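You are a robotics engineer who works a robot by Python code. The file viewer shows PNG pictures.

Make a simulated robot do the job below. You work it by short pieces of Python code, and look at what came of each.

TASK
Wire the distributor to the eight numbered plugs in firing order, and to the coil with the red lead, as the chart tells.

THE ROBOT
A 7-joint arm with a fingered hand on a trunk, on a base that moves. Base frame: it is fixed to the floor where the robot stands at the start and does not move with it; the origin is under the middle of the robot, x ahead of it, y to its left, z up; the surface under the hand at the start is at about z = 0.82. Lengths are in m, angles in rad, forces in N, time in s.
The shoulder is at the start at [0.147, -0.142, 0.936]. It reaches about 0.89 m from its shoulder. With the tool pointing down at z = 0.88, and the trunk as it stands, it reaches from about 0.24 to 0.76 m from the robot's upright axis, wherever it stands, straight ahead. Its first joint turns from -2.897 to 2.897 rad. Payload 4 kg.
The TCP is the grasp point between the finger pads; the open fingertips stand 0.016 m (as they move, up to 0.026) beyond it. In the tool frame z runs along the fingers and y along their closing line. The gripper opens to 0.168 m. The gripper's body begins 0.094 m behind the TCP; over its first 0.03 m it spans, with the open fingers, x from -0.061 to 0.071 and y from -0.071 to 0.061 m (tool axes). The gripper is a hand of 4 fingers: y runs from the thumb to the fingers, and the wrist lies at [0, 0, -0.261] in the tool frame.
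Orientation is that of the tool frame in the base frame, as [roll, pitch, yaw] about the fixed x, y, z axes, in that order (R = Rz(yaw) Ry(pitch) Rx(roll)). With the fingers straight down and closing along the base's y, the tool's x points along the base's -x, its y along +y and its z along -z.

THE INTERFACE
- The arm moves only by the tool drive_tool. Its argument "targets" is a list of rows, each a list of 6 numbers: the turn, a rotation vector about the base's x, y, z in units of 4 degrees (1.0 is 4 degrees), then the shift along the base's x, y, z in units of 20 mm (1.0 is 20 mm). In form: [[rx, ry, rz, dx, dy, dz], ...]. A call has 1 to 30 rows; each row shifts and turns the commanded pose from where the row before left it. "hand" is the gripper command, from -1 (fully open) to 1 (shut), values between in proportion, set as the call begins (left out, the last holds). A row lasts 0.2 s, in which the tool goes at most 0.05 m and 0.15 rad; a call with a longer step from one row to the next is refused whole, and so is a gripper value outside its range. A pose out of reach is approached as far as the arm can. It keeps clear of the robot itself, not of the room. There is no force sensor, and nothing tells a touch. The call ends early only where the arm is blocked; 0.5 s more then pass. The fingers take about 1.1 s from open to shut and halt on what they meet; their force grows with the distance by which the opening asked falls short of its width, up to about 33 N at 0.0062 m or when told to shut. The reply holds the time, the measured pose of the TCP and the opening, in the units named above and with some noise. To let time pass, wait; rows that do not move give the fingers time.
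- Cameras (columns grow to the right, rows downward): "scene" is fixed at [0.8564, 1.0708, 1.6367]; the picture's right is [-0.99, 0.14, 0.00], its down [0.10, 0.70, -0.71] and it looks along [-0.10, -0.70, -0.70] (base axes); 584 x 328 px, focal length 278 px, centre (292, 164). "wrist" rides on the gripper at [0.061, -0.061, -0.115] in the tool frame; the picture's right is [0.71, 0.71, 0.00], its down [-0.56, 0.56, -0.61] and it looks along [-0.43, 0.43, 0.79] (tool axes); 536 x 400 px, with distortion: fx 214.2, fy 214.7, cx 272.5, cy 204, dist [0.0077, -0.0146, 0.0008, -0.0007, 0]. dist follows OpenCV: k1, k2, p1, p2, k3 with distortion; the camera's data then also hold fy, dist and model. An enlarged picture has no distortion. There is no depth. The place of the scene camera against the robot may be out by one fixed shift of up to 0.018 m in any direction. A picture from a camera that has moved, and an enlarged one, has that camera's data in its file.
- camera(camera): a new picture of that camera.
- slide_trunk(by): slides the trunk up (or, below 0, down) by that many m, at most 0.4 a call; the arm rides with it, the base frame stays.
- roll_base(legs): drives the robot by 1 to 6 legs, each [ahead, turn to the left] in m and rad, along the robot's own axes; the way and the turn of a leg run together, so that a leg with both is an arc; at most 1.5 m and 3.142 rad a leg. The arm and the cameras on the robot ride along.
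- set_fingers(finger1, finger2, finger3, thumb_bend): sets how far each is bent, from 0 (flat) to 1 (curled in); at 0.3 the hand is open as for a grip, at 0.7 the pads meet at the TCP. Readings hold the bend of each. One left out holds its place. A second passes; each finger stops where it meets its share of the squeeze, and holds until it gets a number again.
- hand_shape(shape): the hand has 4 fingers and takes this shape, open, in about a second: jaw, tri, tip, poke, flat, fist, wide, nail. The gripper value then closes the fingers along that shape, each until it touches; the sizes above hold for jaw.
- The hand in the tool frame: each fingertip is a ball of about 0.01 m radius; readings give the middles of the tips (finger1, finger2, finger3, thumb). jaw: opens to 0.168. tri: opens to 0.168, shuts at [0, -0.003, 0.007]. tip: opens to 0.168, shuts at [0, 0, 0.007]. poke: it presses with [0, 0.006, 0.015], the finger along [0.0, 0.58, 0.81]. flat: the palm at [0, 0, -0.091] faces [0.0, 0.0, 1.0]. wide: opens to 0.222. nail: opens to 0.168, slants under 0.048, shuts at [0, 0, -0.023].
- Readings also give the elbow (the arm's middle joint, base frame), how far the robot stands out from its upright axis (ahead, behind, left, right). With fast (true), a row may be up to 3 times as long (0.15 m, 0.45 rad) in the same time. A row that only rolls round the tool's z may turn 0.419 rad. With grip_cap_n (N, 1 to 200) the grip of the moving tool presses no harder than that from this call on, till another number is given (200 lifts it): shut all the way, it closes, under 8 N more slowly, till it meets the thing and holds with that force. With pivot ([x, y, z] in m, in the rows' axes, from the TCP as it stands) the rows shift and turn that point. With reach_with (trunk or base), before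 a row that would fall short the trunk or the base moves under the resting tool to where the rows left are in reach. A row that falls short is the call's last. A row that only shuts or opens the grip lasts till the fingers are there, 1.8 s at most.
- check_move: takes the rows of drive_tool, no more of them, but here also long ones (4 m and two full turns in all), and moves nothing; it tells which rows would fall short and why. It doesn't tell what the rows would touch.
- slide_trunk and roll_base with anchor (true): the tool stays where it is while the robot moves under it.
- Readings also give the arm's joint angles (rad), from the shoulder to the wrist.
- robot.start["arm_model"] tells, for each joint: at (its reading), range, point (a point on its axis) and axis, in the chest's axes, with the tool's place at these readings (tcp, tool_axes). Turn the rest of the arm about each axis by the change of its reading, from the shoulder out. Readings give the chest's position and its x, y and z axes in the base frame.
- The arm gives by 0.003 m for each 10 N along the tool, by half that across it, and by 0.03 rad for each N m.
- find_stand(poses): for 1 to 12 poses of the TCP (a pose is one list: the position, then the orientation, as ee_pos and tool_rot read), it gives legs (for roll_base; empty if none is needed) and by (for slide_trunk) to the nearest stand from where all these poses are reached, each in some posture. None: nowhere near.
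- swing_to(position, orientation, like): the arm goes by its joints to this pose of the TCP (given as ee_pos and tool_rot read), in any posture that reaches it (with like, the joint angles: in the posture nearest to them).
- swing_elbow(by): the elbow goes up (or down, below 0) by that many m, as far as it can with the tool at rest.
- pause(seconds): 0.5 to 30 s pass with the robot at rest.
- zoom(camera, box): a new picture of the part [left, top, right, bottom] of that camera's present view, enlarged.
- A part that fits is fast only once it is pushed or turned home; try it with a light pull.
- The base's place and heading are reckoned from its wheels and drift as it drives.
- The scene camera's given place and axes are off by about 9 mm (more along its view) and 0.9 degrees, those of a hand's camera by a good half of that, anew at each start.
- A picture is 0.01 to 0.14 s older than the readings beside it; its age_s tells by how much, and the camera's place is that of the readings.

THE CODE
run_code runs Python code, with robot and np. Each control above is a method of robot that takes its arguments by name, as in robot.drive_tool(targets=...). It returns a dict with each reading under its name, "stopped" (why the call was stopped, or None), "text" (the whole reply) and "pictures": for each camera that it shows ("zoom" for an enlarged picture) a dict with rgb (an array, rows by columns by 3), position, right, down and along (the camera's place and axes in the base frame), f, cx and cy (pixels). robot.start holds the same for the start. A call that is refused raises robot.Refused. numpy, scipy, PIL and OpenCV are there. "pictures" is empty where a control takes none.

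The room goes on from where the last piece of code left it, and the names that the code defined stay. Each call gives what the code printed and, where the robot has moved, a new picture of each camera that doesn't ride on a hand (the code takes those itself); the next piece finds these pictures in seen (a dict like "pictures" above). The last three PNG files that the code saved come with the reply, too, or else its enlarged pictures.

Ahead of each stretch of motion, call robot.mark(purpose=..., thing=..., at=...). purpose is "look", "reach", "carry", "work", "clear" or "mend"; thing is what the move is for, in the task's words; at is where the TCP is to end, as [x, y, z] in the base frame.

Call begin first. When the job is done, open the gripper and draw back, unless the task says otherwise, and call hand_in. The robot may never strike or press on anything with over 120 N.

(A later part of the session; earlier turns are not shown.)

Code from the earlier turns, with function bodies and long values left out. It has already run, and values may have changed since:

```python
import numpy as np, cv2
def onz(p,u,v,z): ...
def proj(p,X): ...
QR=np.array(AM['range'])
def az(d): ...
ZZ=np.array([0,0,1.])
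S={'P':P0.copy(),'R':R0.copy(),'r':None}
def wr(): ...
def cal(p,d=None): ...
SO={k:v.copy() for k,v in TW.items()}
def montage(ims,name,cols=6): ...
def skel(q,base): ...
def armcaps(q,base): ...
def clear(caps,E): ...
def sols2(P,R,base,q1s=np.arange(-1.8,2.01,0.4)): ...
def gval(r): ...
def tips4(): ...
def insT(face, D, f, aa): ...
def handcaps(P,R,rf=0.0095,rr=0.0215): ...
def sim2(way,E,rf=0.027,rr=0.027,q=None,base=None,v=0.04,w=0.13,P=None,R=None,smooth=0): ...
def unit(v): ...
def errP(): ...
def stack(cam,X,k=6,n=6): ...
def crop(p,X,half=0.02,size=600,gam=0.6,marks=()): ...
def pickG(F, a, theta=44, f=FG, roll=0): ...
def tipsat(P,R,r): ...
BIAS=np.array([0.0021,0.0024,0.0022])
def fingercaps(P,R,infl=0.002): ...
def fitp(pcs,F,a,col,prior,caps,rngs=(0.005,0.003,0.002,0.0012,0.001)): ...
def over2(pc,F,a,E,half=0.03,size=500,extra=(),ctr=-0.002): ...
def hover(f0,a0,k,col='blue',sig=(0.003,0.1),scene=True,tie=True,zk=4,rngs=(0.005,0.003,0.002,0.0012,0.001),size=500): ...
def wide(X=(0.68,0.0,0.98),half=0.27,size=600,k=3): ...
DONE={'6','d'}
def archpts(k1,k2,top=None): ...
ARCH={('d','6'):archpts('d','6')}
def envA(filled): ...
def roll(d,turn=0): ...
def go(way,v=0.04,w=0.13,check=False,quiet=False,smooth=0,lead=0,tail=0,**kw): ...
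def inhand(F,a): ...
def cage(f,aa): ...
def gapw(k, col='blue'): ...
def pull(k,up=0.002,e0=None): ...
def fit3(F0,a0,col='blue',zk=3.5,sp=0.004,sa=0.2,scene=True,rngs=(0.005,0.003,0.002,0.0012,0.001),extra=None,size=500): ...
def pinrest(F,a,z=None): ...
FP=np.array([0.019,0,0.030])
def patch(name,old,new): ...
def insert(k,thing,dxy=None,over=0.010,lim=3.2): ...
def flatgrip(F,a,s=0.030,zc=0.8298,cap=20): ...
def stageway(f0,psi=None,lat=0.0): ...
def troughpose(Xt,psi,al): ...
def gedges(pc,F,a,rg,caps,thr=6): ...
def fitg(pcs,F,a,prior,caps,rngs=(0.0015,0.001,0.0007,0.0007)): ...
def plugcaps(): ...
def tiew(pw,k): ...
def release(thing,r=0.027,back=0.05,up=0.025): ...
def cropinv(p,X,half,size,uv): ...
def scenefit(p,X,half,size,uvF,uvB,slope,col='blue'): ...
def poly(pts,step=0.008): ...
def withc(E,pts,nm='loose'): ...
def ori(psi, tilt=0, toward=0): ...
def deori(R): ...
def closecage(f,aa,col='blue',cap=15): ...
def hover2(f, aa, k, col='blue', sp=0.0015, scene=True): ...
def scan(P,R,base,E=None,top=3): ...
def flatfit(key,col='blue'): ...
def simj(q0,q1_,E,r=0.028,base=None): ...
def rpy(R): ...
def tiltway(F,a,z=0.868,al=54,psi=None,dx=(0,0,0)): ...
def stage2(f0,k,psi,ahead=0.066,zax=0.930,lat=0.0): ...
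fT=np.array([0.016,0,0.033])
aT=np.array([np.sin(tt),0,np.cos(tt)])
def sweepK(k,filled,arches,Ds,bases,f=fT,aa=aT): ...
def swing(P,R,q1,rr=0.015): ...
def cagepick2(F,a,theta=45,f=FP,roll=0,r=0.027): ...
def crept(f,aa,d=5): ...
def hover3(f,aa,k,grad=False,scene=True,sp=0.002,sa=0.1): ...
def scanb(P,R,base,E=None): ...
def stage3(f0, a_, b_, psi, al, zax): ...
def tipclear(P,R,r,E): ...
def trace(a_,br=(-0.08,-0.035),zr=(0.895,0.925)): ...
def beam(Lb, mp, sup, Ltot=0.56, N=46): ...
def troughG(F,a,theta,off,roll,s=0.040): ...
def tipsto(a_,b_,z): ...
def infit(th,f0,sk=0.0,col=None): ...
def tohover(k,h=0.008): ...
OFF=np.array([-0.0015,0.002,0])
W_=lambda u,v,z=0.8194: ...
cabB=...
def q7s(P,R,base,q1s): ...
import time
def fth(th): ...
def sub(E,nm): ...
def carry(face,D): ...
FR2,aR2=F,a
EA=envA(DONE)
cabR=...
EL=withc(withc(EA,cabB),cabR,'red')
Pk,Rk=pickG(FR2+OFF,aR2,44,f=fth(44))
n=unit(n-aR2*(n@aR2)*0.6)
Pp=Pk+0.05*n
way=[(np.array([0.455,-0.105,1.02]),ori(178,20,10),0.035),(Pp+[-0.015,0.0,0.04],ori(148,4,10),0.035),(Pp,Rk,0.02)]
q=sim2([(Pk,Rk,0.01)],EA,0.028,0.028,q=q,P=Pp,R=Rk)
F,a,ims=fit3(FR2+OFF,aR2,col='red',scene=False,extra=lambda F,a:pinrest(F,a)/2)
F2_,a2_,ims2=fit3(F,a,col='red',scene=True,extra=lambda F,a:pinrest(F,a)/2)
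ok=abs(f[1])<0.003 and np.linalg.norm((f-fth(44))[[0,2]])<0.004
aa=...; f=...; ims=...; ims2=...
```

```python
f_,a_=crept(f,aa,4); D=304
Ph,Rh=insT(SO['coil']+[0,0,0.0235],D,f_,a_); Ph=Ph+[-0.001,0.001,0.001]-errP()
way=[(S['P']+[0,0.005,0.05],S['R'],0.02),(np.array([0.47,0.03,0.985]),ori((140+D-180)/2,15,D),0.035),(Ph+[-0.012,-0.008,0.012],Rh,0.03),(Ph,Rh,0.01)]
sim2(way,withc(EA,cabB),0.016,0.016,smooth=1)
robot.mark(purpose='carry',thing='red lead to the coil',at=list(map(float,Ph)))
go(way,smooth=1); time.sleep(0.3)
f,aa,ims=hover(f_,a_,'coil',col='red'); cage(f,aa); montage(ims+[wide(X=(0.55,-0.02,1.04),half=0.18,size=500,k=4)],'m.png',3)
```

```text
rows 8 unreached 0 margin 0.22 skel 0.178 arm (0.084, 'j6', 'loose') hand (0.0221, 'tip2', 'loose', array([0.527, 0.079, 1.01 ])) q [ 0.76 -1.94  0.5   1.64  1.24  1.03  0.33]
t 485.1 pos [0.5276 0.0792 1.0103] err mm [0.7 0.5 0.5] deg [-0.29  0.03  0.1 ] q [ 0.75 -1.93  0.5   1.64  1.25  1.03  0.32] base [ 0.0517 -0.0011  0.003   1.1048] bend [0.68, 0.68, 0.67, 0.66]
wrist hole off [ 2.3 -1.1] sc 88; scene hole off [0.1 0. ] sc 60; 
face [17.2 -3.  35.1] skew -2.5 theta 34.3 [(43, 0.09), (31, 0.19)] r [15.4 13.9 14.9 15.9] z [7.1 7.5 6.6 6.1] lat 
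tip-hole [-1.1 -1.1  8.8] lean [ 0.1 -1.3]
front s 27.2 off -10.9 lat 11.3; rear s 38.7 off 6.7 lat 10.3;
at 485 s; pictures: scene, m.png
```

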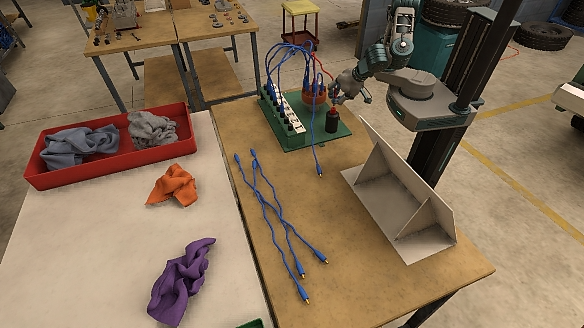

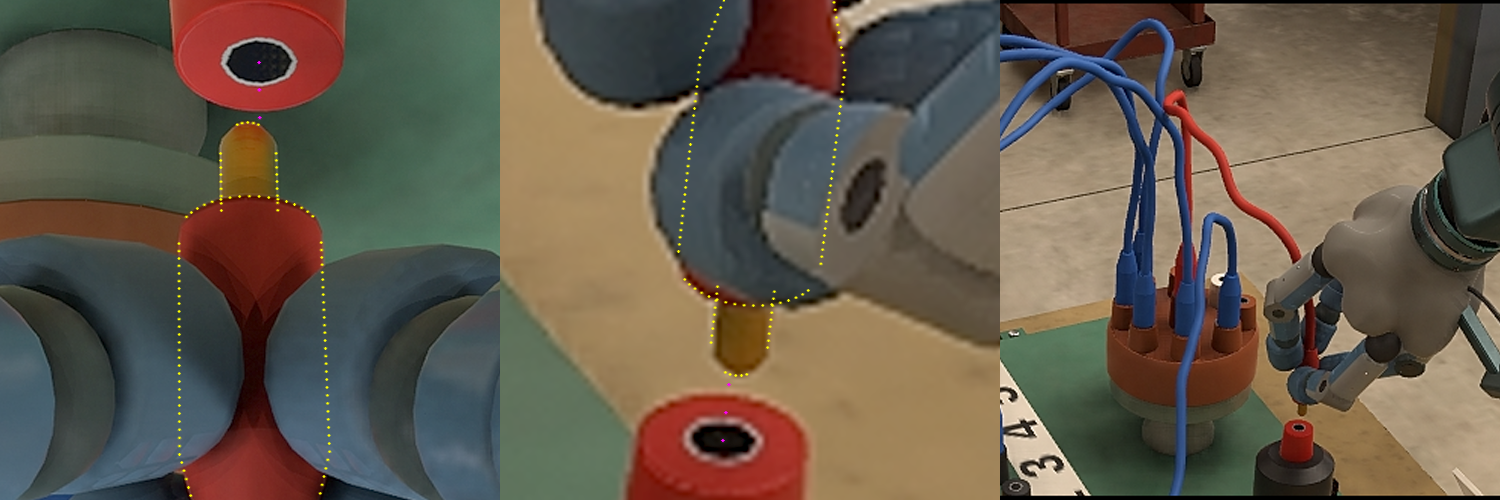

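```python
BIAS[:]=errP(); insert('coil','red lead into the coil')
```

```text
entered, extra give mm 0.0 r [15.4 13.9 15.2 15.9] z [7.1 7.5 6.3 6.1] lat 
pressed, give mm 8.4 xy [-0.9  1.1] r [13.7 13.9 15.2 14.9] z [6.2 7.5 6.3 5.8] lat
at 488 s; pictures: scene, m.png
```

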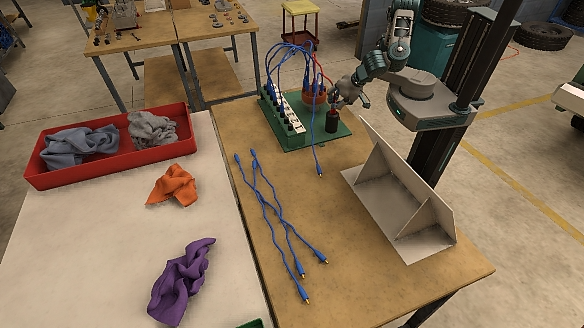

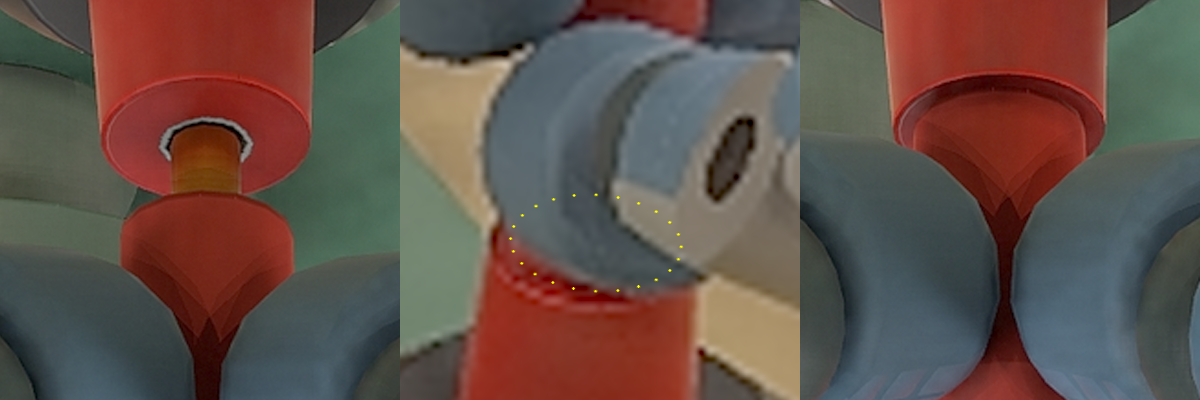

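```python
pull('coil'); time.sleep(0.2); DONE.add('coil'); COL='blue'
Xc2=np.array([0.625,0.315,0.835]); p=stack('scene',Xc2,n=4)
montage([gapw('coil'),crop(p,Xc2,half=0.06,size=600),wide(X=(0.6,0.05,1.0),half=0.28,size=600,k=3)],'m.png',3)
```

```text
pull, err z mm -1.1 r [15.4 13.9 14.7 15.8] z [6.3 7.5 6.5 6. ] lat
at 489 s; pictures: scene, m.png
```

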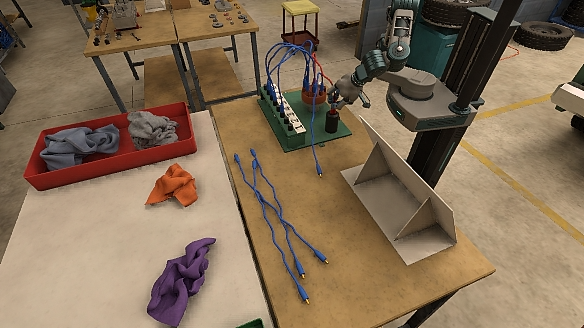

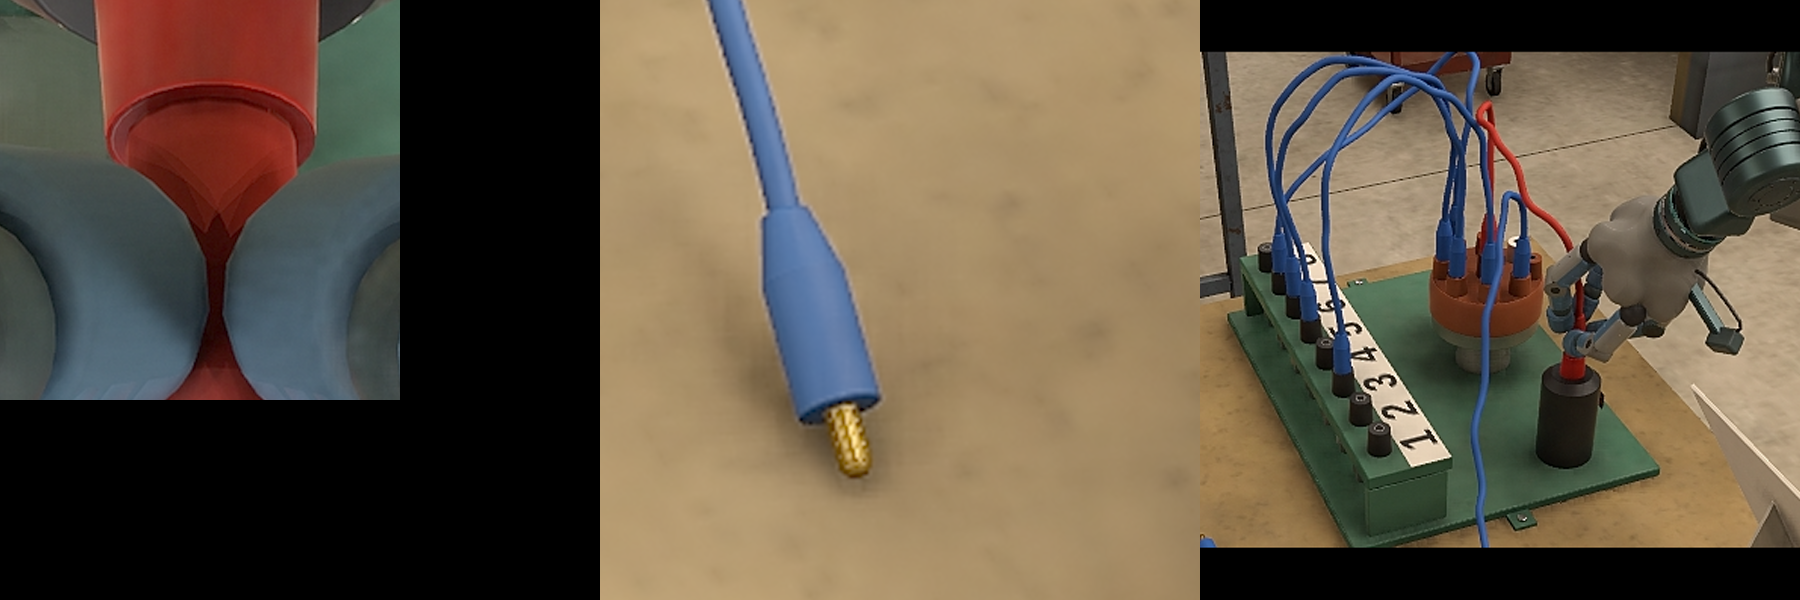

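```python
FC2,aC2,im=scenefit(p,Xc2,0.06,600,(238,405),(185,210),25,'blue'); montage([im],'m.png',1)
ARCH['Ccoil']=archpts('C','coil',top=0.135); EA=envA(DONE); print(ARCH.keys())
for th,ro in ((45,0),(50,0),(45,-12),(45,12)):
  P,R=pickG(FC2,aC2,th,f=fth(th),roll=ro); print(th,ro,deori(R),clear(handcaps(P,R,0.027,0.027),EA),min(X[2] for X in tipsat(P,R,0.027).values()))
  for bx in (0.05,0.21,0.24): print('  ',bx,scanb(P,R,(bx,0,0,1.105)))
```

```text
F [0.6415 0.3323 0.8277] heading 91.4 slope 10.3 [(117, 0.16)]
dict_keys([('d', '6'), ('e', '5'), ('f', '7'), ('c', '3'), 'Ccoil'])
45 0 (np.float64(91.4), np.float64(34.7), np.float64(91.4)) (0.03664436473612029, 'lobe', 'plate') 0.8253489190288211
   0.05 -1.0:m0.67 sk197 c23 | -0.6:m0.77 sk197 c30 | -0.2:m0.79 sk197 c36 | 0.2:m0.85 sk197 c30 | 0.6:m0.85 sk197 c3
   0.21 -1.8:m0.41 sk197 c27 | -1.4:m0.57 sk197 c36 | -1.0:m0.28 sk197 c44 | -0.6:m0.11 sk197 c53 | -0.2:m0.10 sk197 c35 | 0.2:m0.26 sk197 c33 | 0.6:m0.52 sk197 c51 | 1.0:m0.65 sk197 c36 | 1.4:m0.30 sk197 c1
   0.24 -1.8:m0.40 sk197 c31 | -1.4:m0.42 sk197 c40 | -1.0:m0.15 sk197 c49 | 0.2:m0.16 sk197 c12 | 0.6:m0.43 sk197 c33 | 1.0:m0.59 sk197 c47 | 1.4:m0.25 sk197 c15
50 0 (np.float64(91.4), np.float64(29.7), np.float64(91.4)) (0.046895429755595186, 'lobe', 'plate') 0.8267590330234336
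   0.05 -1.4:m0.49 sk187 c25 | -1.0:m0.78 sk187 c40 | -0.6:m0.85 sk187 c46 | -0.2:m0.80 sk187 c49 | 0.2:m0.94 sk187 c46 | 0.6:m0.92 sk187 c18
   0.21 -1.8:m0.47 sk187 c45 | -1.4:m0.55 sk187 c55 | -1.0:m0.27 sk187 c62 | -0.6:m0.12 sk187 c58 | -0.2:m0.13 sk187 c39 | 0.2:m0.30 sk187 c37 | 0.6:m0.58 sk187 c55 | 1.0:m0.60 sk187 c45 | 1.4:m0.26 sk187 c10
   0.24 -1.8:m0.47 sk187 c50 | -1.4:m0.41 sk187 c59 | -1.0:m0.15 sk187 c66 | -0.6:m0.00 sk188 c29 | -0.2:m0.03 sk187 c13 | 0.2:m0.21 sk187 c16 | 0.6:m0.49 sk187 c33 | 1.0:m0.54 sk187 c55 | 1.4:m0.21 sk187 c24
45 -12 (np.float64(97.3), np.float64(36.2), np.float64(77.0)) (0.041731677601989925, 'lobe', 'plate') 0.8216658563658723
   0.05 -1.4:m0.67 sk180 c-5 | -1.0:m0.77 sk180 c3 | -0.6:m0.64 sk180 c7 | -0.2:m0.59 sk180 c10 | 0.2:m0.71 sk180 c10 | 0.6:m1.01 sk180 c4 | 1.0:m0.81 sk180 c-16
   0.21 -1.8:m0.40 sk180 c8 | -1.4:m0.38 sk180 c15 | -1.0:m0.11 sk180 c21 | 0.2:m0.13 sk180 c38 | 0.6:m0.39 sk180 c29 | 1.0:m0.55 sk180 c18 | 1.4:m0.22 sk180 c7
   0.24 -1.8:m0.39 sk180 c11 | -1.4:m0.25 sk180 c18 | 0.2:m0.05 sk180 c18 | 0.6:m0.31 sk180 c33 | 1.0:m0.48 sk180 c22 | 1.4:m0.17 sk180 c11
45 12 (np.float64(85.6), np.float64(36.2), np.float64(105.9)) (0.029752134890153926, 'lobe', 'plate') 0.8216658563658723
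   0.05 -1.0:m0.35 sk214 c14 | -0.6:m0.61 sk214 c37 | -0.2:m0.68 sk214 c39 | 0.2:m0.68 sk214 c22 | 0.6:m0.58 sk214 c-29
   0.21 -1.8:m0.40 sk214 c39 | -1.4:m0.70 sk214 c54 | -1.0:m0.47 sk214 c49 | -0.6:m0.28 sk214 c44 | -0.2:m0.25 sk214 c28 | 0.2:m0.40 sk214 c22 | 0.6:m0.68 sk214 c35 | 1.0:m0.73 sk214 c33 | 1.4:m0.38 sk214 c-22
   0.24 -1.8:m0.40 sk214 c52 | -1.4:m0.62 sk214 c53 | -1.0:m0.33 sk214 c48 | -0.6:m0.15 sk214 c29 | -0.2:m0.14 sk214 c8 | 0.2:m0.30 sk214 c4 | 0.6:m0.57 sk214 c23 | 1.0:m0.68 sk214 c32 | 1.4:m0.33 sk214 c4
at 489 s; pictures: m.png
```

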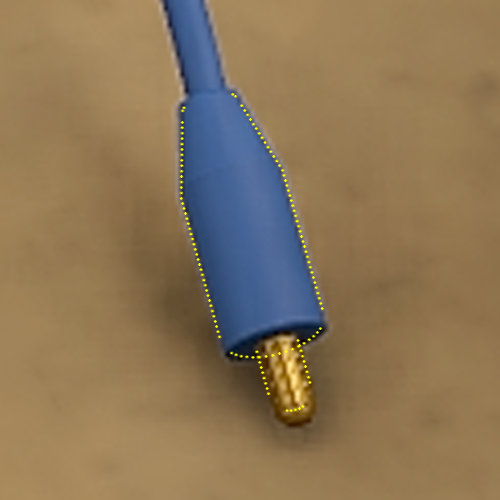

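```python
release('red lead at the coil',r=0.028,back=0.05,up=0.03); time.sleep(0.8)
Xa=np.array([0.56,-0.02,1.06]); p=stack('scene',Xa,k=4,n=3); pw=wr()
im=crop(p,Xa,half=0.14,size=800,gam=0.8,marks=ARCH['Ccoil'][::2])
w2=cv2.resize(pw['rgb'],None,fx=1.6,fy=1.6,interpolation=cv2.INTER_CUBIC)
for X in ARCH['Ccoil'][::2]:
    u=np.array(proj(cal(pw),X))*1.6; cv2.circle(w2,(int(u[0]),int(u[1])),2,(255,255,0),-1)
montage([im,w2],'m.png',2)
```

```text
t 491.8 pos [0.4989 0.1186 1.0324] err mm [-0.5 -0.9  1.4] deg [ 0.05 -0.06  0.05] q [ 0.51 -1.83  0.4   1.7   1.33  1.11  0.36] base [ 0.0532 -0.0004  0.0029  1.1046] bend [0.61, 0.61, 0.62, 0.61]
at 492 s; pictures: scene, m.png
```

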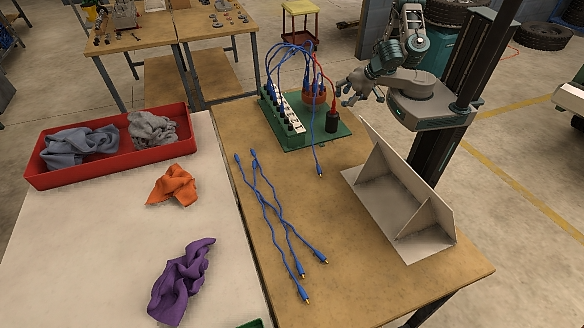

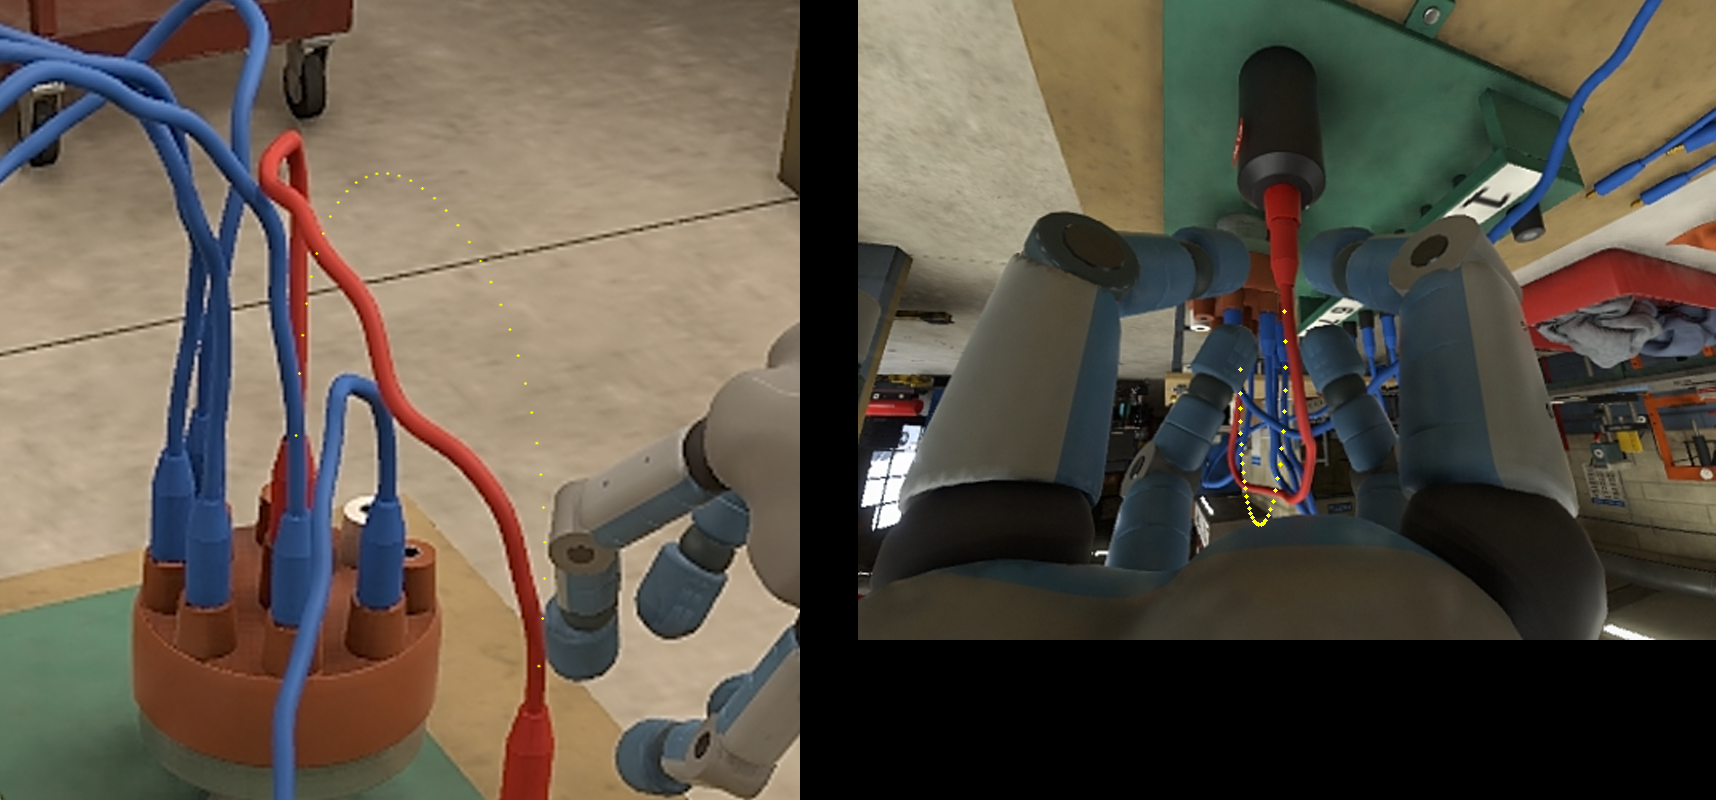

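```python
pcw=cal(pw); rgb=pw['rgb'].astype(float); red_=(rgb[...,0]-np.maximum(rgb[...,1],rgb[...,2]))/(rgb.sum(2)+30)
pcs_=cal(p); pts=[]
for uv in [(300,250),(294,137),(268,170),(310,235),(365,315),(392,400),(470,465),(515,540),(535,630)]:
    u,v=cropinv(p,Xa,0.14,800,uv); o=[]
    for z in np.arange(0.99,1.2,0.002):
        X=onz(pcs_,u,v,z); x,y=proj(pcw,X)
        if 0<x<535 and 0<y<399 and red_[int(round(y)),int(round(x))]>0.25 and -0.13<X[1]<0.09: o.append(X)
    print(uv,np.round(o[::2],3).tolist())
```

```text
(300, 250) [[0.575, -0.119, 1.07], [0.597, -0.024, 1.116]]
(294, 137) [[0.58, -0.115, 1.114], [0.582, -0.106, 1.118], [0.584, -0.098, 1.122]]
(268, 170) [[0.598, -0.073, 1.122], [0.6, -0.064, 1.126]]
(310, 235) [[0.573, -0.113, 1.078], [0.595, -0.022, 1.122]]
(365, 315) [[0.56, -0.076, 1.064], [0.581, 0.006, 1.106]]
(392, 400) [[0.555, -0.05, 1.044], [0.576, 0.028, 1.086]]
(470, 465) [[0.554, 0.05, 1.072]]
(515, 540) [[0.541, 0.066, 1.052]]
(535, 630) [[0.522, 0.039, 1.0], [0.532, 0.071, 1.02], [0.534, 0.078, 1.024]]
at 492 s; pictures: none, as the robot has not moved
```

```python
ARCH['Ccoil']=poly([(0.5775,-0.1008,1.006),(0.579,-0.103,1.08),(0.583,-0.1,1.121),(0.599,-0.068,1.125),(0.595,-0.022,1.121),(0.581,0.006,1.106),(0.576,0.028,1.086),(0.554,0.05,1.072),(0.541,0.066,1.052),(0.533,0.073,1.021),(0.5302,0.0737,0.992)],0.006)
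EA=envA(DONE)
s=np.radians(26); aC2=az(88)*np.cos(s)-ZZ*np.sin(s); FC2=np.array([0.6412,0.3322,0.8282])
for D in (165,178,190):
  P,R=insT(SO['4'],D,fT,aT); print(D,'hand',clear(handcaps(P,R,0.015,0.015),EA),clear(handcaps(P,R,0.022,0.022),EA))
  for bx in (0.21,0.24):
    o=[]
    for q in sols2(P,R,(bx,0,0,1.105),np.arange(-1.0,1.01,0.2)):
        m=np.min(np.minimum(q-QR[:,0],QR[:,1]-q)[:6]); c=clear(armcaps(q,(bx,0,0,1.105)),EA); o.append('%.1f:m%.2f c%.0f %s/%s q7 %.1f'%(q[0],m,c[0]*1000,c[1],c[2],q[6]))
    print('  ',bx,' | '.join(o))
P,R=pickG(FC2,aC2,45,f=FP); print(deori(R),min(X[2] for X in tipsat(P,R,0.027).values()))
for bx in (0.21,0.24): print(scanb(P,R,(bx,0,0,1.105))); print(q7s(P,R,(bx,0,0,1.105),[-1.4,-1,0.4,0.8]))
```

```text
165 hand (0.0016085518866350637, 'prox2', 'arche') (0.0005708020582887285, 'prox2', 'arche')
   0.21 -0.6:m0.16 c25 fore/archc q7 2.4 | -0.4:m0.25 c41 link1/Pcoil q7 2.3 | -0.2:m0.27 c39 link1/Pcoil q7 1.9
   0.24 -0.8:m0.15 c25 fore/archc q7 2.5 | -0.6:m0.26 c29 link1/Pcoil q7 2.6
178 hand (0.003053619844641668, 'prox2', 'arche') (6.085021717079468e-05, 'prox3', 'archc')
   0.21 -0.6:m0.13 c21 fore/archc q7 2.6 | -0.4:m0.21 c36 upper/archc q7 2.7 | -0.2:m0.27 c36 upper/archc q7 2.8 | -0.0:m0.32 c41 upper/archc q7 2.5 | 0.2:m0.29 c33 upper/archc q7 1.9 | 0.4:m0.23 c27 upper/archc q7 1.9 | 0.6:m0.16 c21 upper/archc q7 2.1 | 0.8:m0.04 c3 upper/archc q7 2.2
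   0.24 -0.8:m0.12 c22 fore/archc q7 2.6 | -0.0:m0.35 c25 upper/archC q7 1.5 | 1.0:m0.03 c6 upper/archc q7 2.2
190 hand (0.002347604651111026, 'prox3', 'archc') (-0.0008712211522837309, 'prox3', 'archc')
   0.21 0.2:m0.27 c28 upper/archc q7 2.8 | 0.4:m0.27 c35 upper/archc q7 2.5 | 0.6:m0.19 c28 upper/archc q7 2.3 | 0.8:m0.05 c1 upper/archc q7 2.3
   0.24 0.6:m0.29 c33 link1/ta q7 2.1 | 0.8:m0.19 c29 upper/archc q7 2.2 | 1.0:m0.03 c2 upper/archc q7 2.3
(np.float64(88.0), np.float64(19.0), np.float64(88.0)) 0.8380181824485118
-1.8:m0.62 sk151 c95 | -1.4:m0.51 sk151 c96 | -1.0:m0.26 sk151 c95 | -0.6:m0.15 sk151 c58 | -0.2:m0.21 sk151 c39 | 0.2:m0.42 sk151 c52 | 0.6:m0.72 sk151 c61 | 1.0:m0.48 sk151 c85 | 1.4:m0.16 sk151 c61
-1.4: m0.51 q7 1.10 | -1.0: m0.26 q7 1.15 | 0.4: m0.56 q7 1.80 | 0.8: m0.66 q7 1.84
-1.8:m0.63 sk151 c95 | -1.4:m0.37 sk151 c96 | -1.0:m0.14 sk151 c87 | -0.6:m0.04 sk151 c29 | -0.2:m0.12 sk151 c13 | 0.2:m0.34 sk151 c26 | 0.6:m0.64 sk151 c33 | 1.0:m0.43 sk151 c82 | 1.4:m0.11 sk151 c73
-1.4: m0.37 q7 1.08 | -1.0: m0.14 q7 1.15 | 0.4: m0.48 q7 1.85 | 0.8: m0.60 q7 1.88
at 492 s; pictures: none, as the robot has not moved
```

```python
Pk,Rk=pickG(FC2,aC2,45,f=FP); n=-Rk[:,2]; n=unit(n-aC2*(n@aC2)*0.6); Pp=Pk+0.05*n
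way=[(np.array([0.515,0.175,1.045]),ori(116,24,300),0.03),(np.array([0.60,0.24,0.99]),ori(98,0,0),0.04),(Pp,Rk,0.03)]
EL=withc(EA,cabB); print(np.round(cabB[::8],3).tolist(),Pk,Pp)
q=sim2(way,EL,0.028,0.028,smooth=1); go(way,check=True,smooth=1)
```

```text
[[0.551, -0.063, 1.0], [0.561, -0.036, 1.053], [0.572, 0.02, 1.049], [0.581, 0.071, 1.013], [0.59, 0.119, 0.971], [0.597, 0.167, 0.93], [0.604, 0.216, 0.889], [0.617, 0.269, 0.856]] [0.6402 0.3045 0.8504] [0.6404 0.3081 0.9002]
rows 9 unreached 3 margin 0.00 skel 0.103 arm (0.058, 'j5', 'chart') hand (0.0135, 'cam', 'chart', array([0.561, 0.211, 1.015])) q [ 0.22 -1.    1.41  0.03  1.47  1.79  0.14]
11 every row is in reach
fingertips at the last pose, as now bent (base frame): [[0.661, 0.328, 0.9], [0.66, 0.291, 0.887], [0.621, 0.293, 0.888], [0.621, 0.33, 0.901]]
at 492 s; pictures: scene
```

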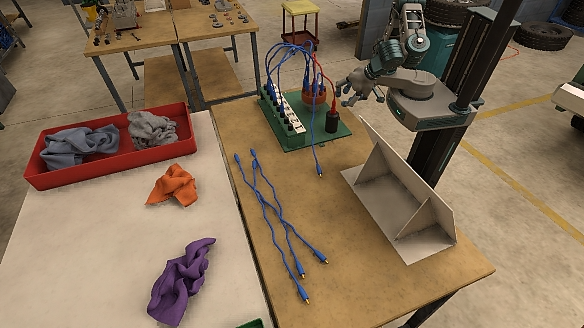

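```python
way=[(np.array([0.515,0.155,1.045]),ori(112,22,295),0.03),(np.array([0.62,0.20,1.0]),ori(90,0,0),0.04),(Pp,Rk,0.03)]
q=sim2(way,EL,0.028,0.028,smooth=1); go(way,check=True,smooth=1)
for q1 in (-0.4,0,0.3):
    qb=sols2(Pp,Rk,S['base'],[q1])[0]; print(np.round(qb,2)); o=simj(S['q'],qb,EL,r=0.028); print(np.round(o[::4],3).tolist(), min(skel(S['q']+(qb-S['q'])*t,S['base']).min() for t in np.linspace(0,1,12)))
```

```text
rows 9 unreached 3 margin 0.00 skel 0.106 arm (0.066, 'fore', 'chart') hand (0.0257, 'tip3', 'loose', array([0.64 , 0.308, 0.9  ])) q [ 0.22 -1.    1.41  0.03  1.47  1.79  0.14]
13 every row is in reach
fingertips at the last pose, as now bent (base frame): [[0.661, 0.328, 0.9], [0.66, 0.291, 0.887], [0.621, 0.293, 0.888], [0.621, 0.329, 0.901]]
[-0.4   0.07  0.56  1.74 -0.4   0.68  1.43]
arm (0.064, 'j6', 'chart') hand (0.003, 'tip3', 'loose')
[[0.5, 0.121, 1.031], [0.556, 0.15, 0.999], [0.598, 0.179, 0.966], [0.626, 0.21, 0.935], [0.641, 0.242, 0.91], [0.645, 0.275, 0.898], [0.64, 0.308, 0.9]] 0.1
[ 0.   -0.49  0.62  1.64 -0.37  0.68  1.58]
arm (0.06, 'j6', 'chart') hand (0.001, 'tip3', 'loose')
[[0.5, 0.121, 1.031], [0.548, 0.15, 1.0], [0.586, 0.181, 0.967], [0.613, 0.212, 0.937], [0.63, 0.245, 0.913], [0.639, 0.277, 0.899], [0.64, 0.308, 0.9]] 0.094
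[ 0.3  -0.88  0.73  1.44 -0.37  0.74  1.68]
arm (0.057, 'j6', 'chart') hand (0.008, 'tip3', 'loose')
[[0.5, 0.121, 1.031], [0.542, 0.155, 0.999], [0.576, 0.189, 0.967], [0.603, 0.222, 0.937], [0.622, 0.254, 0.915], [0.634, 0.284, 0.902], [0.64, 0.308, 0.9]] 0.086
at 492 s; pictures: scene
```

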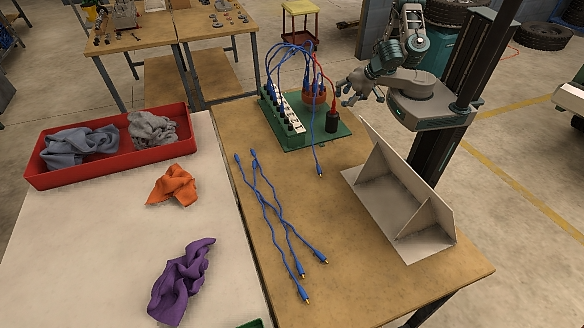

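```python
Pp=Pk+0.08*n
qb=sols2(Pp,Rk,S['base'],[0.0])[0]; simj(S['q'],qb,EL,r=0.028)
robot.mark(purpose='reach',thing='free plug of the lead from tower b (for plug 4)',at=list(map(float,Pk)))
swing(Pp,Rk,0.0,rr=0.028); time.sleep(0.2)
F,a,ims=fit3(FC2,aC2,col='blue',scene=False,extra=lambda F,a:pinrest(F,a)/2)
F2_,a2_,ims2=fit3(F,a,col='blue',scene=True,extra=lambda F,a:pinrest(F,a)/2)
montage(ims+ims2,'m.png',3)
```

```text
arm (0.073, 'j6', 'chart') hand (0.014, 'tip3', 'loose')
arm (0.073, 'j6', 'chart') hand (0.015, 'cam', 'chart')
t 494.3 pos [0.6396 0.3111 0.9298] err mm [-0.8  0.8 -0.4] deg [-0.14 -0.03 -0.12] q [ 0.04 -0.55  0.59  1.58 -0.39  0.76  1.63] base [ 0.0511 -0.0011  0.0028  1.1058] bend [0.61, 0.61, 0.62, 0.61]
F [0.6412 0.3357 0.8265] heading 96.0 slope 26.4 cone z 0.8443 [(96, 0.05)]
F [0.6412 0.3357 0.8261] heading 96.0 slope 26.1 cone z 0.8437 [(99, 0.07), (107, 0.16)]
at 494 s; pictures: scene, m.png
```

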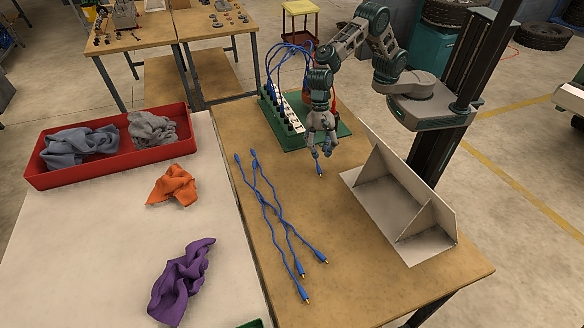

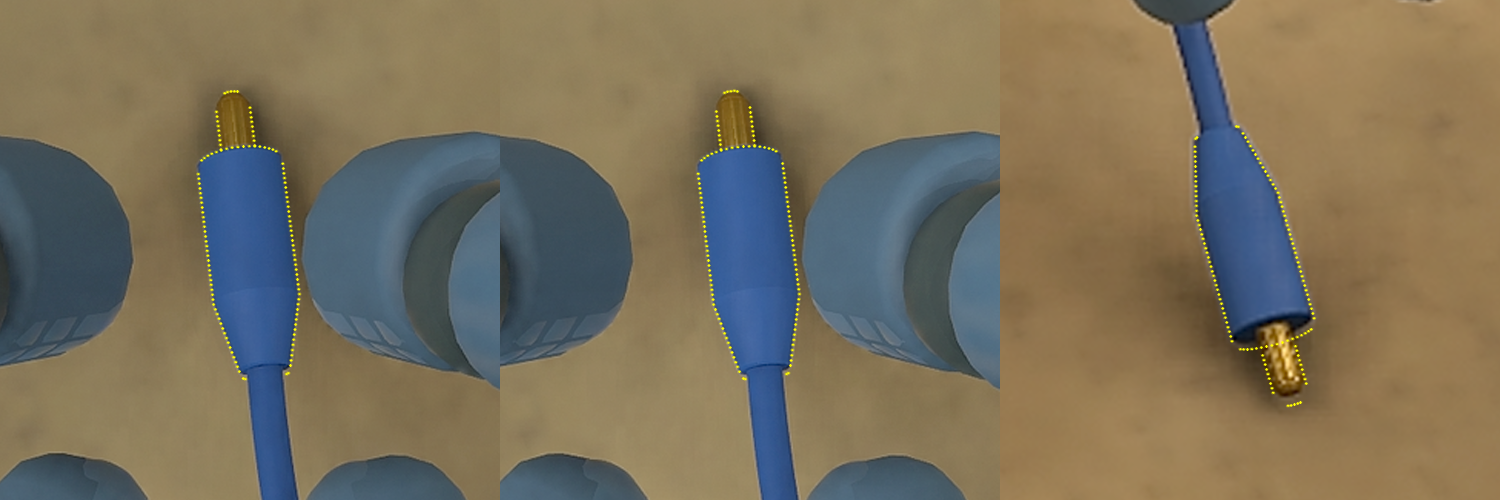

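```python
f,aa,ims=cagepick2(F2_,a2_,theta=45,f=FP,r=0.028); cage(f,aa)
ok=abs(f[1])<0.003 and np.linalg.norm((f-FP)[[0,2]])<0.004
if ok:
    f,aa,ims2=closecage(f,aa,col='blue'); ims+=ims2
montage(ims,'m.png',3)
```

```text
(np.float64(96.0), np.float64(18.9), np.float64(96.0)) min tip z 0.8358 (0.07463556547960053, 'lobe', 'plate')
resid [ 1.  -0.1  0.1]

face [19.2 -0.2 30.9] skew 0.1 theta 43.7 [(103, 0.04)] r [28.  28.1 27.6 28.1] z [7.6 7.3 7.3 5.2] lat 
front s 17.6 off -17.0 lat 20.4; rear s 43.7 off 11.6 lat 20.0; 

face [19.1 -0.8 29.9] skew -0.1 theta 42.7 [(46, 0.04)] r [14.8 14.8 17.8 16.6] z [6.  6.  5.6 4.3] lat 
front s 23.5 off -11.0 lat 11.0; rear s 38.3 off 6.0 lat 11.7;
at 498 s; pictures: scene, m.png
```

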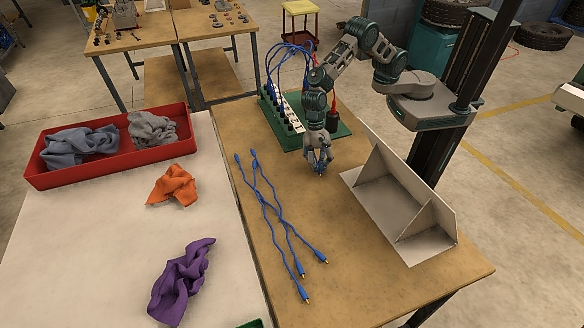

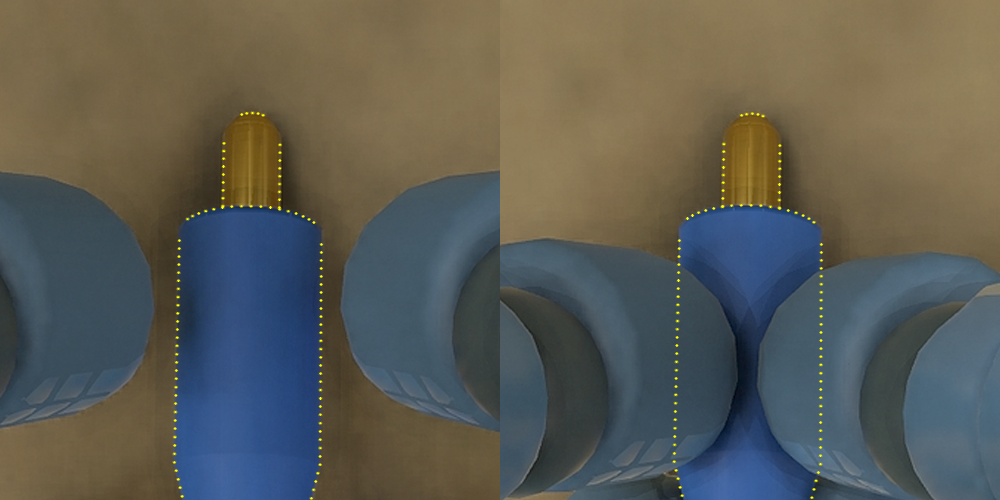

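```python
f_,a_=crept(f,aa,4); rs=0.016
wL=[(S['P']+[0,-0.008,0.05],S['R'],0.02),(np.array([0.65,0.24,0.98]),ori(84,8,90),0.04),(np.array([0.655,0.175,1.06]),ori(62,0,0),0.04)]
q=sim2(wL,EA,rs,rs,smooth=1)
for bx in (0.215,0.235):
  b2=(bx,S['base'][1],S['base'][2],S['base'][3]); dx=bx-S['base'][0]
  print('roll',min(clear(armcaps(q,(x,)+b2[1:]),EA) for x in np.linspace(S['base'][0],bx,8)))
  for D in (168,176,184):
    Ph,Rh=insT(SO['4']+[0,0,0.0235],D,f_,a_)
    w4=[(np.array([0.845,0.07,1.07]),ori(22,14,200),0.035),(Ph-0.06*az(D)+[0,0,0.025],Rh,0.03),(Ph,Rh,0.012),(Ph-[0,0,0.03],Rh,0.012)]
    print(bx,D,end=' '); sim2(w4,EA,rs,rs,q=q,base=b2,P=wL[-1][0]+[dx,0,0],R=wL[-1][1],smooth=1)
```

```text
rows 7 unreached 0 margin 0.62 skel 0.155 arm (0.098, 'j5', 'archC') hand (0.078, 'prox2', 'plate', array([0.646, 0.287, 0.912])) q [ 0.01 -0.44  0.37  1.38 -0.    1.39  1.71]
roll (0.050076200809011484, 'link1', 'Pcoil')
0.215 168 rows 16 unreached 10 margin 0.00 skel 0.298 arm (-0.0, 'upper', 'archc') hand (-0.0012, 'prox2', 'arche', array([ 0.777, -0.02 ,  0.991])) q [-0.08  0.15  0.84  1.19  0.39  1.8   2.09]
0.215 176 rows 15 unreached 10 margin 0.00 skel 0.299 arm (-0.0, 'upper', 'archc') hand (0.0002, 'prox2', 'P5', array([ 0.765, -0.017,  0.958])) q [0.01 0.04 0.82 1.22 0.09 1.78 2.3 ]
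0.215 184 rows 14 unreached 9 margin 0.00 skel 0.298 arm (0.002, 'upper', 'archc') hand (-0.0016, 'prox2', 'P5', array([ 0.765, -0.016,  0.958])) q [ 0.1  -0.09  0.82  1.21 -0.23  1.78  2.52]
roll (0.035955707638600884, 'link1', 'Pcoil')
0.235 168 rows 16 unreached 5 margin 0.00 skel 0.295 arm (-0.005, 'upper', 'archc') hand (-0.0012, 'prox2', 'arche', array([ 0.777, -0.02 ,  0.991])) q [-0.13  0.22  0.78  1.31  0.47  1.75  1.99]
0.235 176 rows 15 unreached 5 margin 0.00 skel 0.295 arm (-0.004, 'upper', 'archc') hand (0.0002, 'prox2', 'P5', array([ 0.765, -0.017,  0.958])) q [ 0.02 -0.    0.74  1.36  0.24  1.72  2.17]
0.235 184 rows 14 unreached 5 margin 0.00 skel 0.295 arm (-0.002, 'upper', 'archc') hand (-0.0016, 'prox2', 'P5', array([ 0.765, -0.016,  0.958])) q [ 0.18 -0.21  0.75  1.35 -0.16  1.72  2.49]
at 498 s; pictures: none, as the robot has not moved
```

```python
for bx in (0.235,):
  b2=(bx,S['base'][1],S['base'][2],S['base'][3]); dx=bx-S['base'][0]
  wL=[(S['P']+[0,-0.008,0.05],S['R'],0.02),(np.array([0.648,0.24,0.98]),ori(84,8,90),0.04),(np.array([0.645,0.175,1.06]),ori(62,0,0),0.04)]
  q=sim2(wL,EA,rs,rs,smooth=1)
  for D in (170,176):
    Ph,Rh=insT(SO['4']+[0,0,0.0235],D,f_,a_); print(deori(Rh),Ph)
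    w4=[(np.array([0.842,0.07,1.07]),ori(25,8,200),0.035),(np.array([0.818,-0.014,1.035]),ori(D+182,24,D),0.03),(Ph-0.016*az(D)+[0,0,0.012],Rh,0.018),(Ph,Rh,0.01)]
    print(bx,D,end=' '); qq=sim2(w4,EA,rs,rs,q=q,base=b2,P=wL[-1][0]+[dx,0,0],R=wL[-1][1],smooth=1)
    sim2([(Ph-[0,0,0.0235],Rh,0.012)],EA,rs,rs,q=qq,base=b2,P=Ph,R=Rh)
```

```text
rows 7 unreached 0 margin 0.63 skel 0.154 arm (0.098, 'j5', 'archC') hand (0.0781, 'prox2', 'plate', array([0.646, 0.287, 0.912])) q [ 0.01 -0.46  0.34  1.43 -0.    1.37  1.72]
(np.float64(349.9), np.float64(38.7), np.float64(170.0)) [ 0.7645 -0.0175  0.9881]
0.235 170 rows 13 unreached 1 margin 0.11 skel 0.323 arm (0.016, 'upper', 'archc') hand (0.0003, 'prox2', 'arche', array([ 0.771, -0.018,  0.993])) q [ 0.19 -0.24  0.73  1.28  0.59  1.83  1.97]
rows 1 unreached 0 margin 0.20 skel 0.345 arm (0.013, 'upper', 'archc') hand (0.0001, 'prox2', 'arche', array([ 0.765, -0.018,  0.965])) q [ 0.12 -0.18  0.79  1.28  0.72  1.79  1.83]
(np.float64(355.9), np.float64(38.7), np.float64(176.0)) [ 0.7647 -0.0169  0.9881]
0.235 176 rows 13 unreached 1 margin 0.11 skel 0.323 arm (0.017, 'upper', 'archc') hand (0.0011, 'prox2', 'arche', array([ 0.771, -0.017,  0.993])) q [ 0.25 -0.34  0.73  1.28  0.41  1.82  2.09]
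rows 1 unreached 0 margin 0.21 skel 0.354 arm (0.016, 'upper', 'archc') hand (0.0008, 'prox2', 'arche', array([ 0.765, -0.017,  0.965])) q [ 0.19 -0.28  0.77  1.3   0.53  1.77  1.96]
at 498 s; pictures: none, as the robot has not moved
```

```python
robot.mark(purpose='carry',thing='lead from tower b to plug 4',at=list(map(float,Ph)))
go(wL,smooth=1); print(tips4()[:48])
roll(0.235-S['base'][0]); print(tips4()[:48]); time.sleep(0.3)
f,aa,ims=hover(f_,a_,None,col='blue',sig=(0.002,0.08),scene=False); cage(f,aa)
montage(ims+[wide(X=(0.68,0.03,1.05),half=0.26,size=800,k=3)],'m.png',2)
```

```text
t 500.6 pos [0.6452 0.1762 1.0621] err mm [0.2 1.2 2.1] deg [ 0.09  0.03 -0.04] q [-0.01 -0.43  0.33  1.44 -0.    1.38  1.72] base [ 0.0511 -0.0011  0.0028  1.1058] bend [0.7, 0.69, 0.68, 0.66]
r [10.8 11.1 14.5 14.3] z [3.6 4.9 4.9 3.6] lat 
t 502.4 pos [0.8248 0.1773 1.0611] err mm [-1.8  0.6  1.1] deg [0.03 0.01 0.17] q [-0.01 -0.43  0.33  1.44  0.    1.38  1.71] base [ 0.2331 -0.0008  0.0052  1.1047] bend [0.7, 0.69, 0.68, 0.66]
r [10.8 11.1 14.5 14.3] z [3.6 4.9 4.9 3.6] lat 

face [14.  -2.7 32.3] skew 0.6 theta 33.4 [(30, 0.21)] r [10.8 11.1 14.5 14.3] z [3.6 4.9 4.9 3.6] lat 
front s 26.7 off -11.6 lat 8.8; rear s 35.5 off 4.0 lat 9.2;
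at 502 s; pictures: scene, m.png
```

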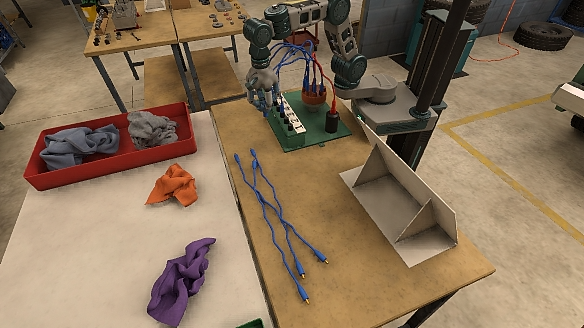

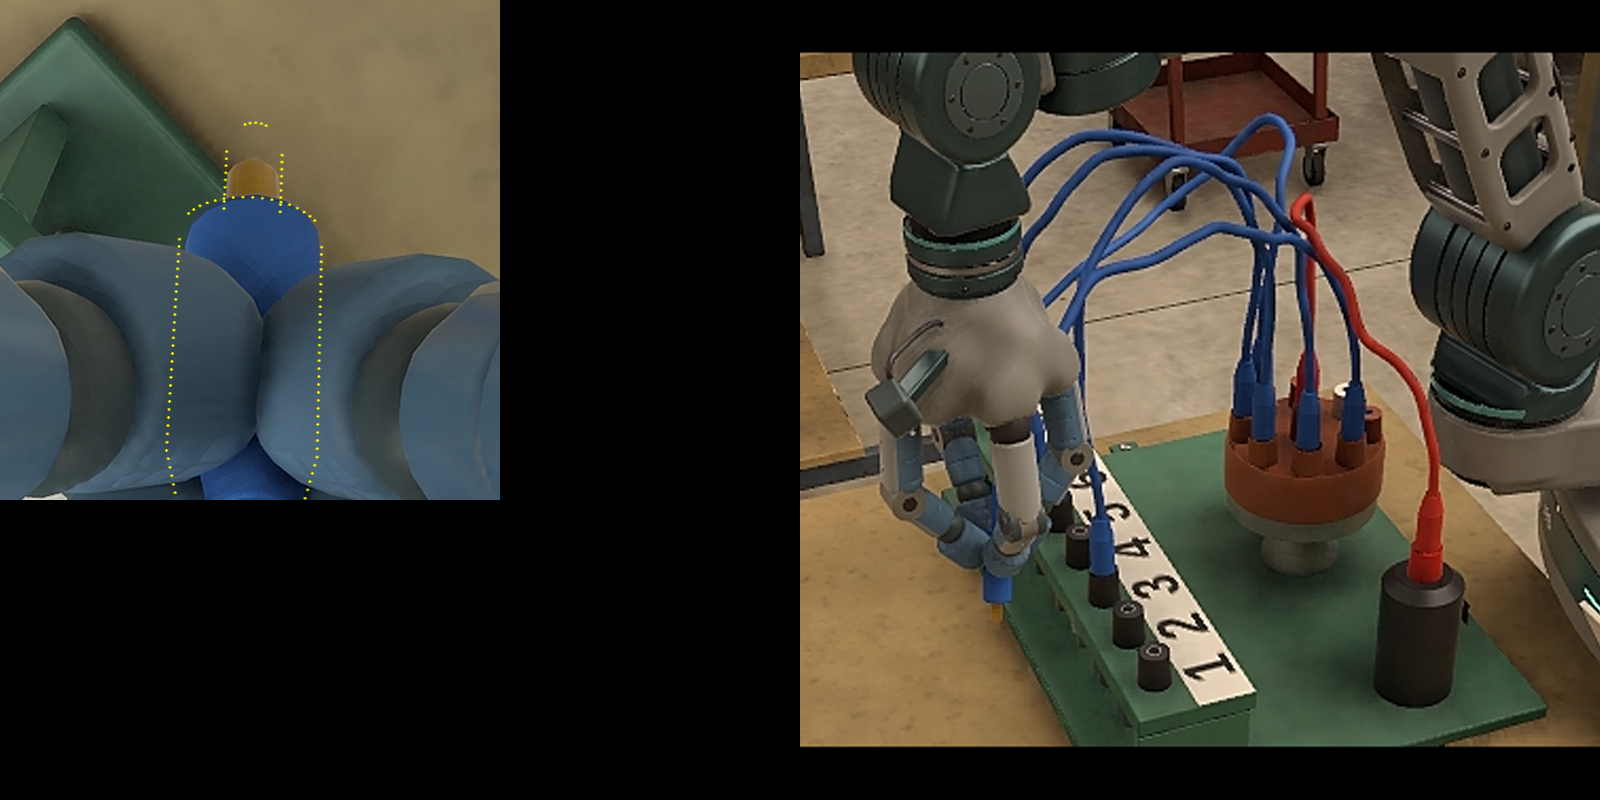

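```python
f,aa,ims=infit(20,(0.008,-0.002,0.035))
F0,a0=S['F'],S['a']; ps=cal(stack('scene',F0,n=3)); Fs,as_,info,_=fitp([ps],F0,a0,'blue',lambda F,a:np.r_[(F-F0)/0.005,(a-a0)/0.2],fingercaps(S['Pm'],S['Rm']),(0.006,0.004,0.002,0.001,0.001))
fs,aas=inhand(Fs,as_); print('scene',np.round(fs*1000,1),np.degrees(np.arctan2(aas[0],aas[2])),np.degrees(np.arcsin(aas[1])),info)
montage(ims+[over2(ps,Fs,as_,None,half=0.04,size=500,ctr=-0.015),cv2.resize(wr()['rgb'],None,fx=1.25,fy=1.25)],'m.png',3)
```

```text
face [ 8.8 -3.1 39.7] theta 17.4 skew -2.6 [(31, 0.06)] F [0.8268 0.1867 1.0222] hdg 71.0 up -72.3
front s 34.5 off -11.0 lat 8.8; rear s 38.6 off 6.5 lat 9.2; 
scene [ 8.3 -0.7 39.6] 15.588693548267958 -1.6966248990131783 [(70, 0.06)]
at 502 s; pictures: none, as the robot has not moved
```

```python
montage(ims+[over2(ps,Fs,as_,None,half=0.04,size=500,ctr=-0.015),cv2.resize(wr()['rgb'],None,fx=1.0,fy=1.0)],'m.png',3)
f=np.array([0.0085,-0.002,0.0397]); t=np.radians(16); aa=unit([np.sin(t),-0.03,np.cos(t)]); rs=0.0127
for D in (140,155,170,185,200,215):
    P,R=insT(SO['4'],D,f,aa); o=''
    for nm in (['P3','archc'],['P5','arche'],['archd','archf','P6']):
        c=clear(handcaps(P,R,rs,rs),sub(EA,nm)); c2=clear(handcaps(P,R,0.021,0.021),sub(EA,nm)); o+=' %s %.1f/%.1f %s |'%(c[2],c[0]*1000,c2[0]*1000,c[1])
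    print(D,o)
```

```text
140  P3 11.4/8.8 prox3 | P5 -8.9/-8.1 dist1 | archd 15.0/15.0 lobe |
155  P3 2.6/-1.2 prox3 | P5 -4.6/-6.3 dist1 | archd 28.1/23.5 lobe |
170  archc -2.2/-7.4 prox3 | arche 6.2/3.7 lobe | P6 38.8/34.7 prox1 |
185  archc 0.9/-1.6 prox3 | arche 4.9/4.9 lobe | archd 48.9/48.9 lobe |
200  archc -0.9/-0.9 lobe | arche 7.2/5.9 prox2 | archd 50.1/50.1 lobe |
215  archc -3.5/-3.5 lobe | arche 2.3/-0.3 prox2 | P6 48.4/44.0 prox2 |
at 502 s; pictures: m.png
```

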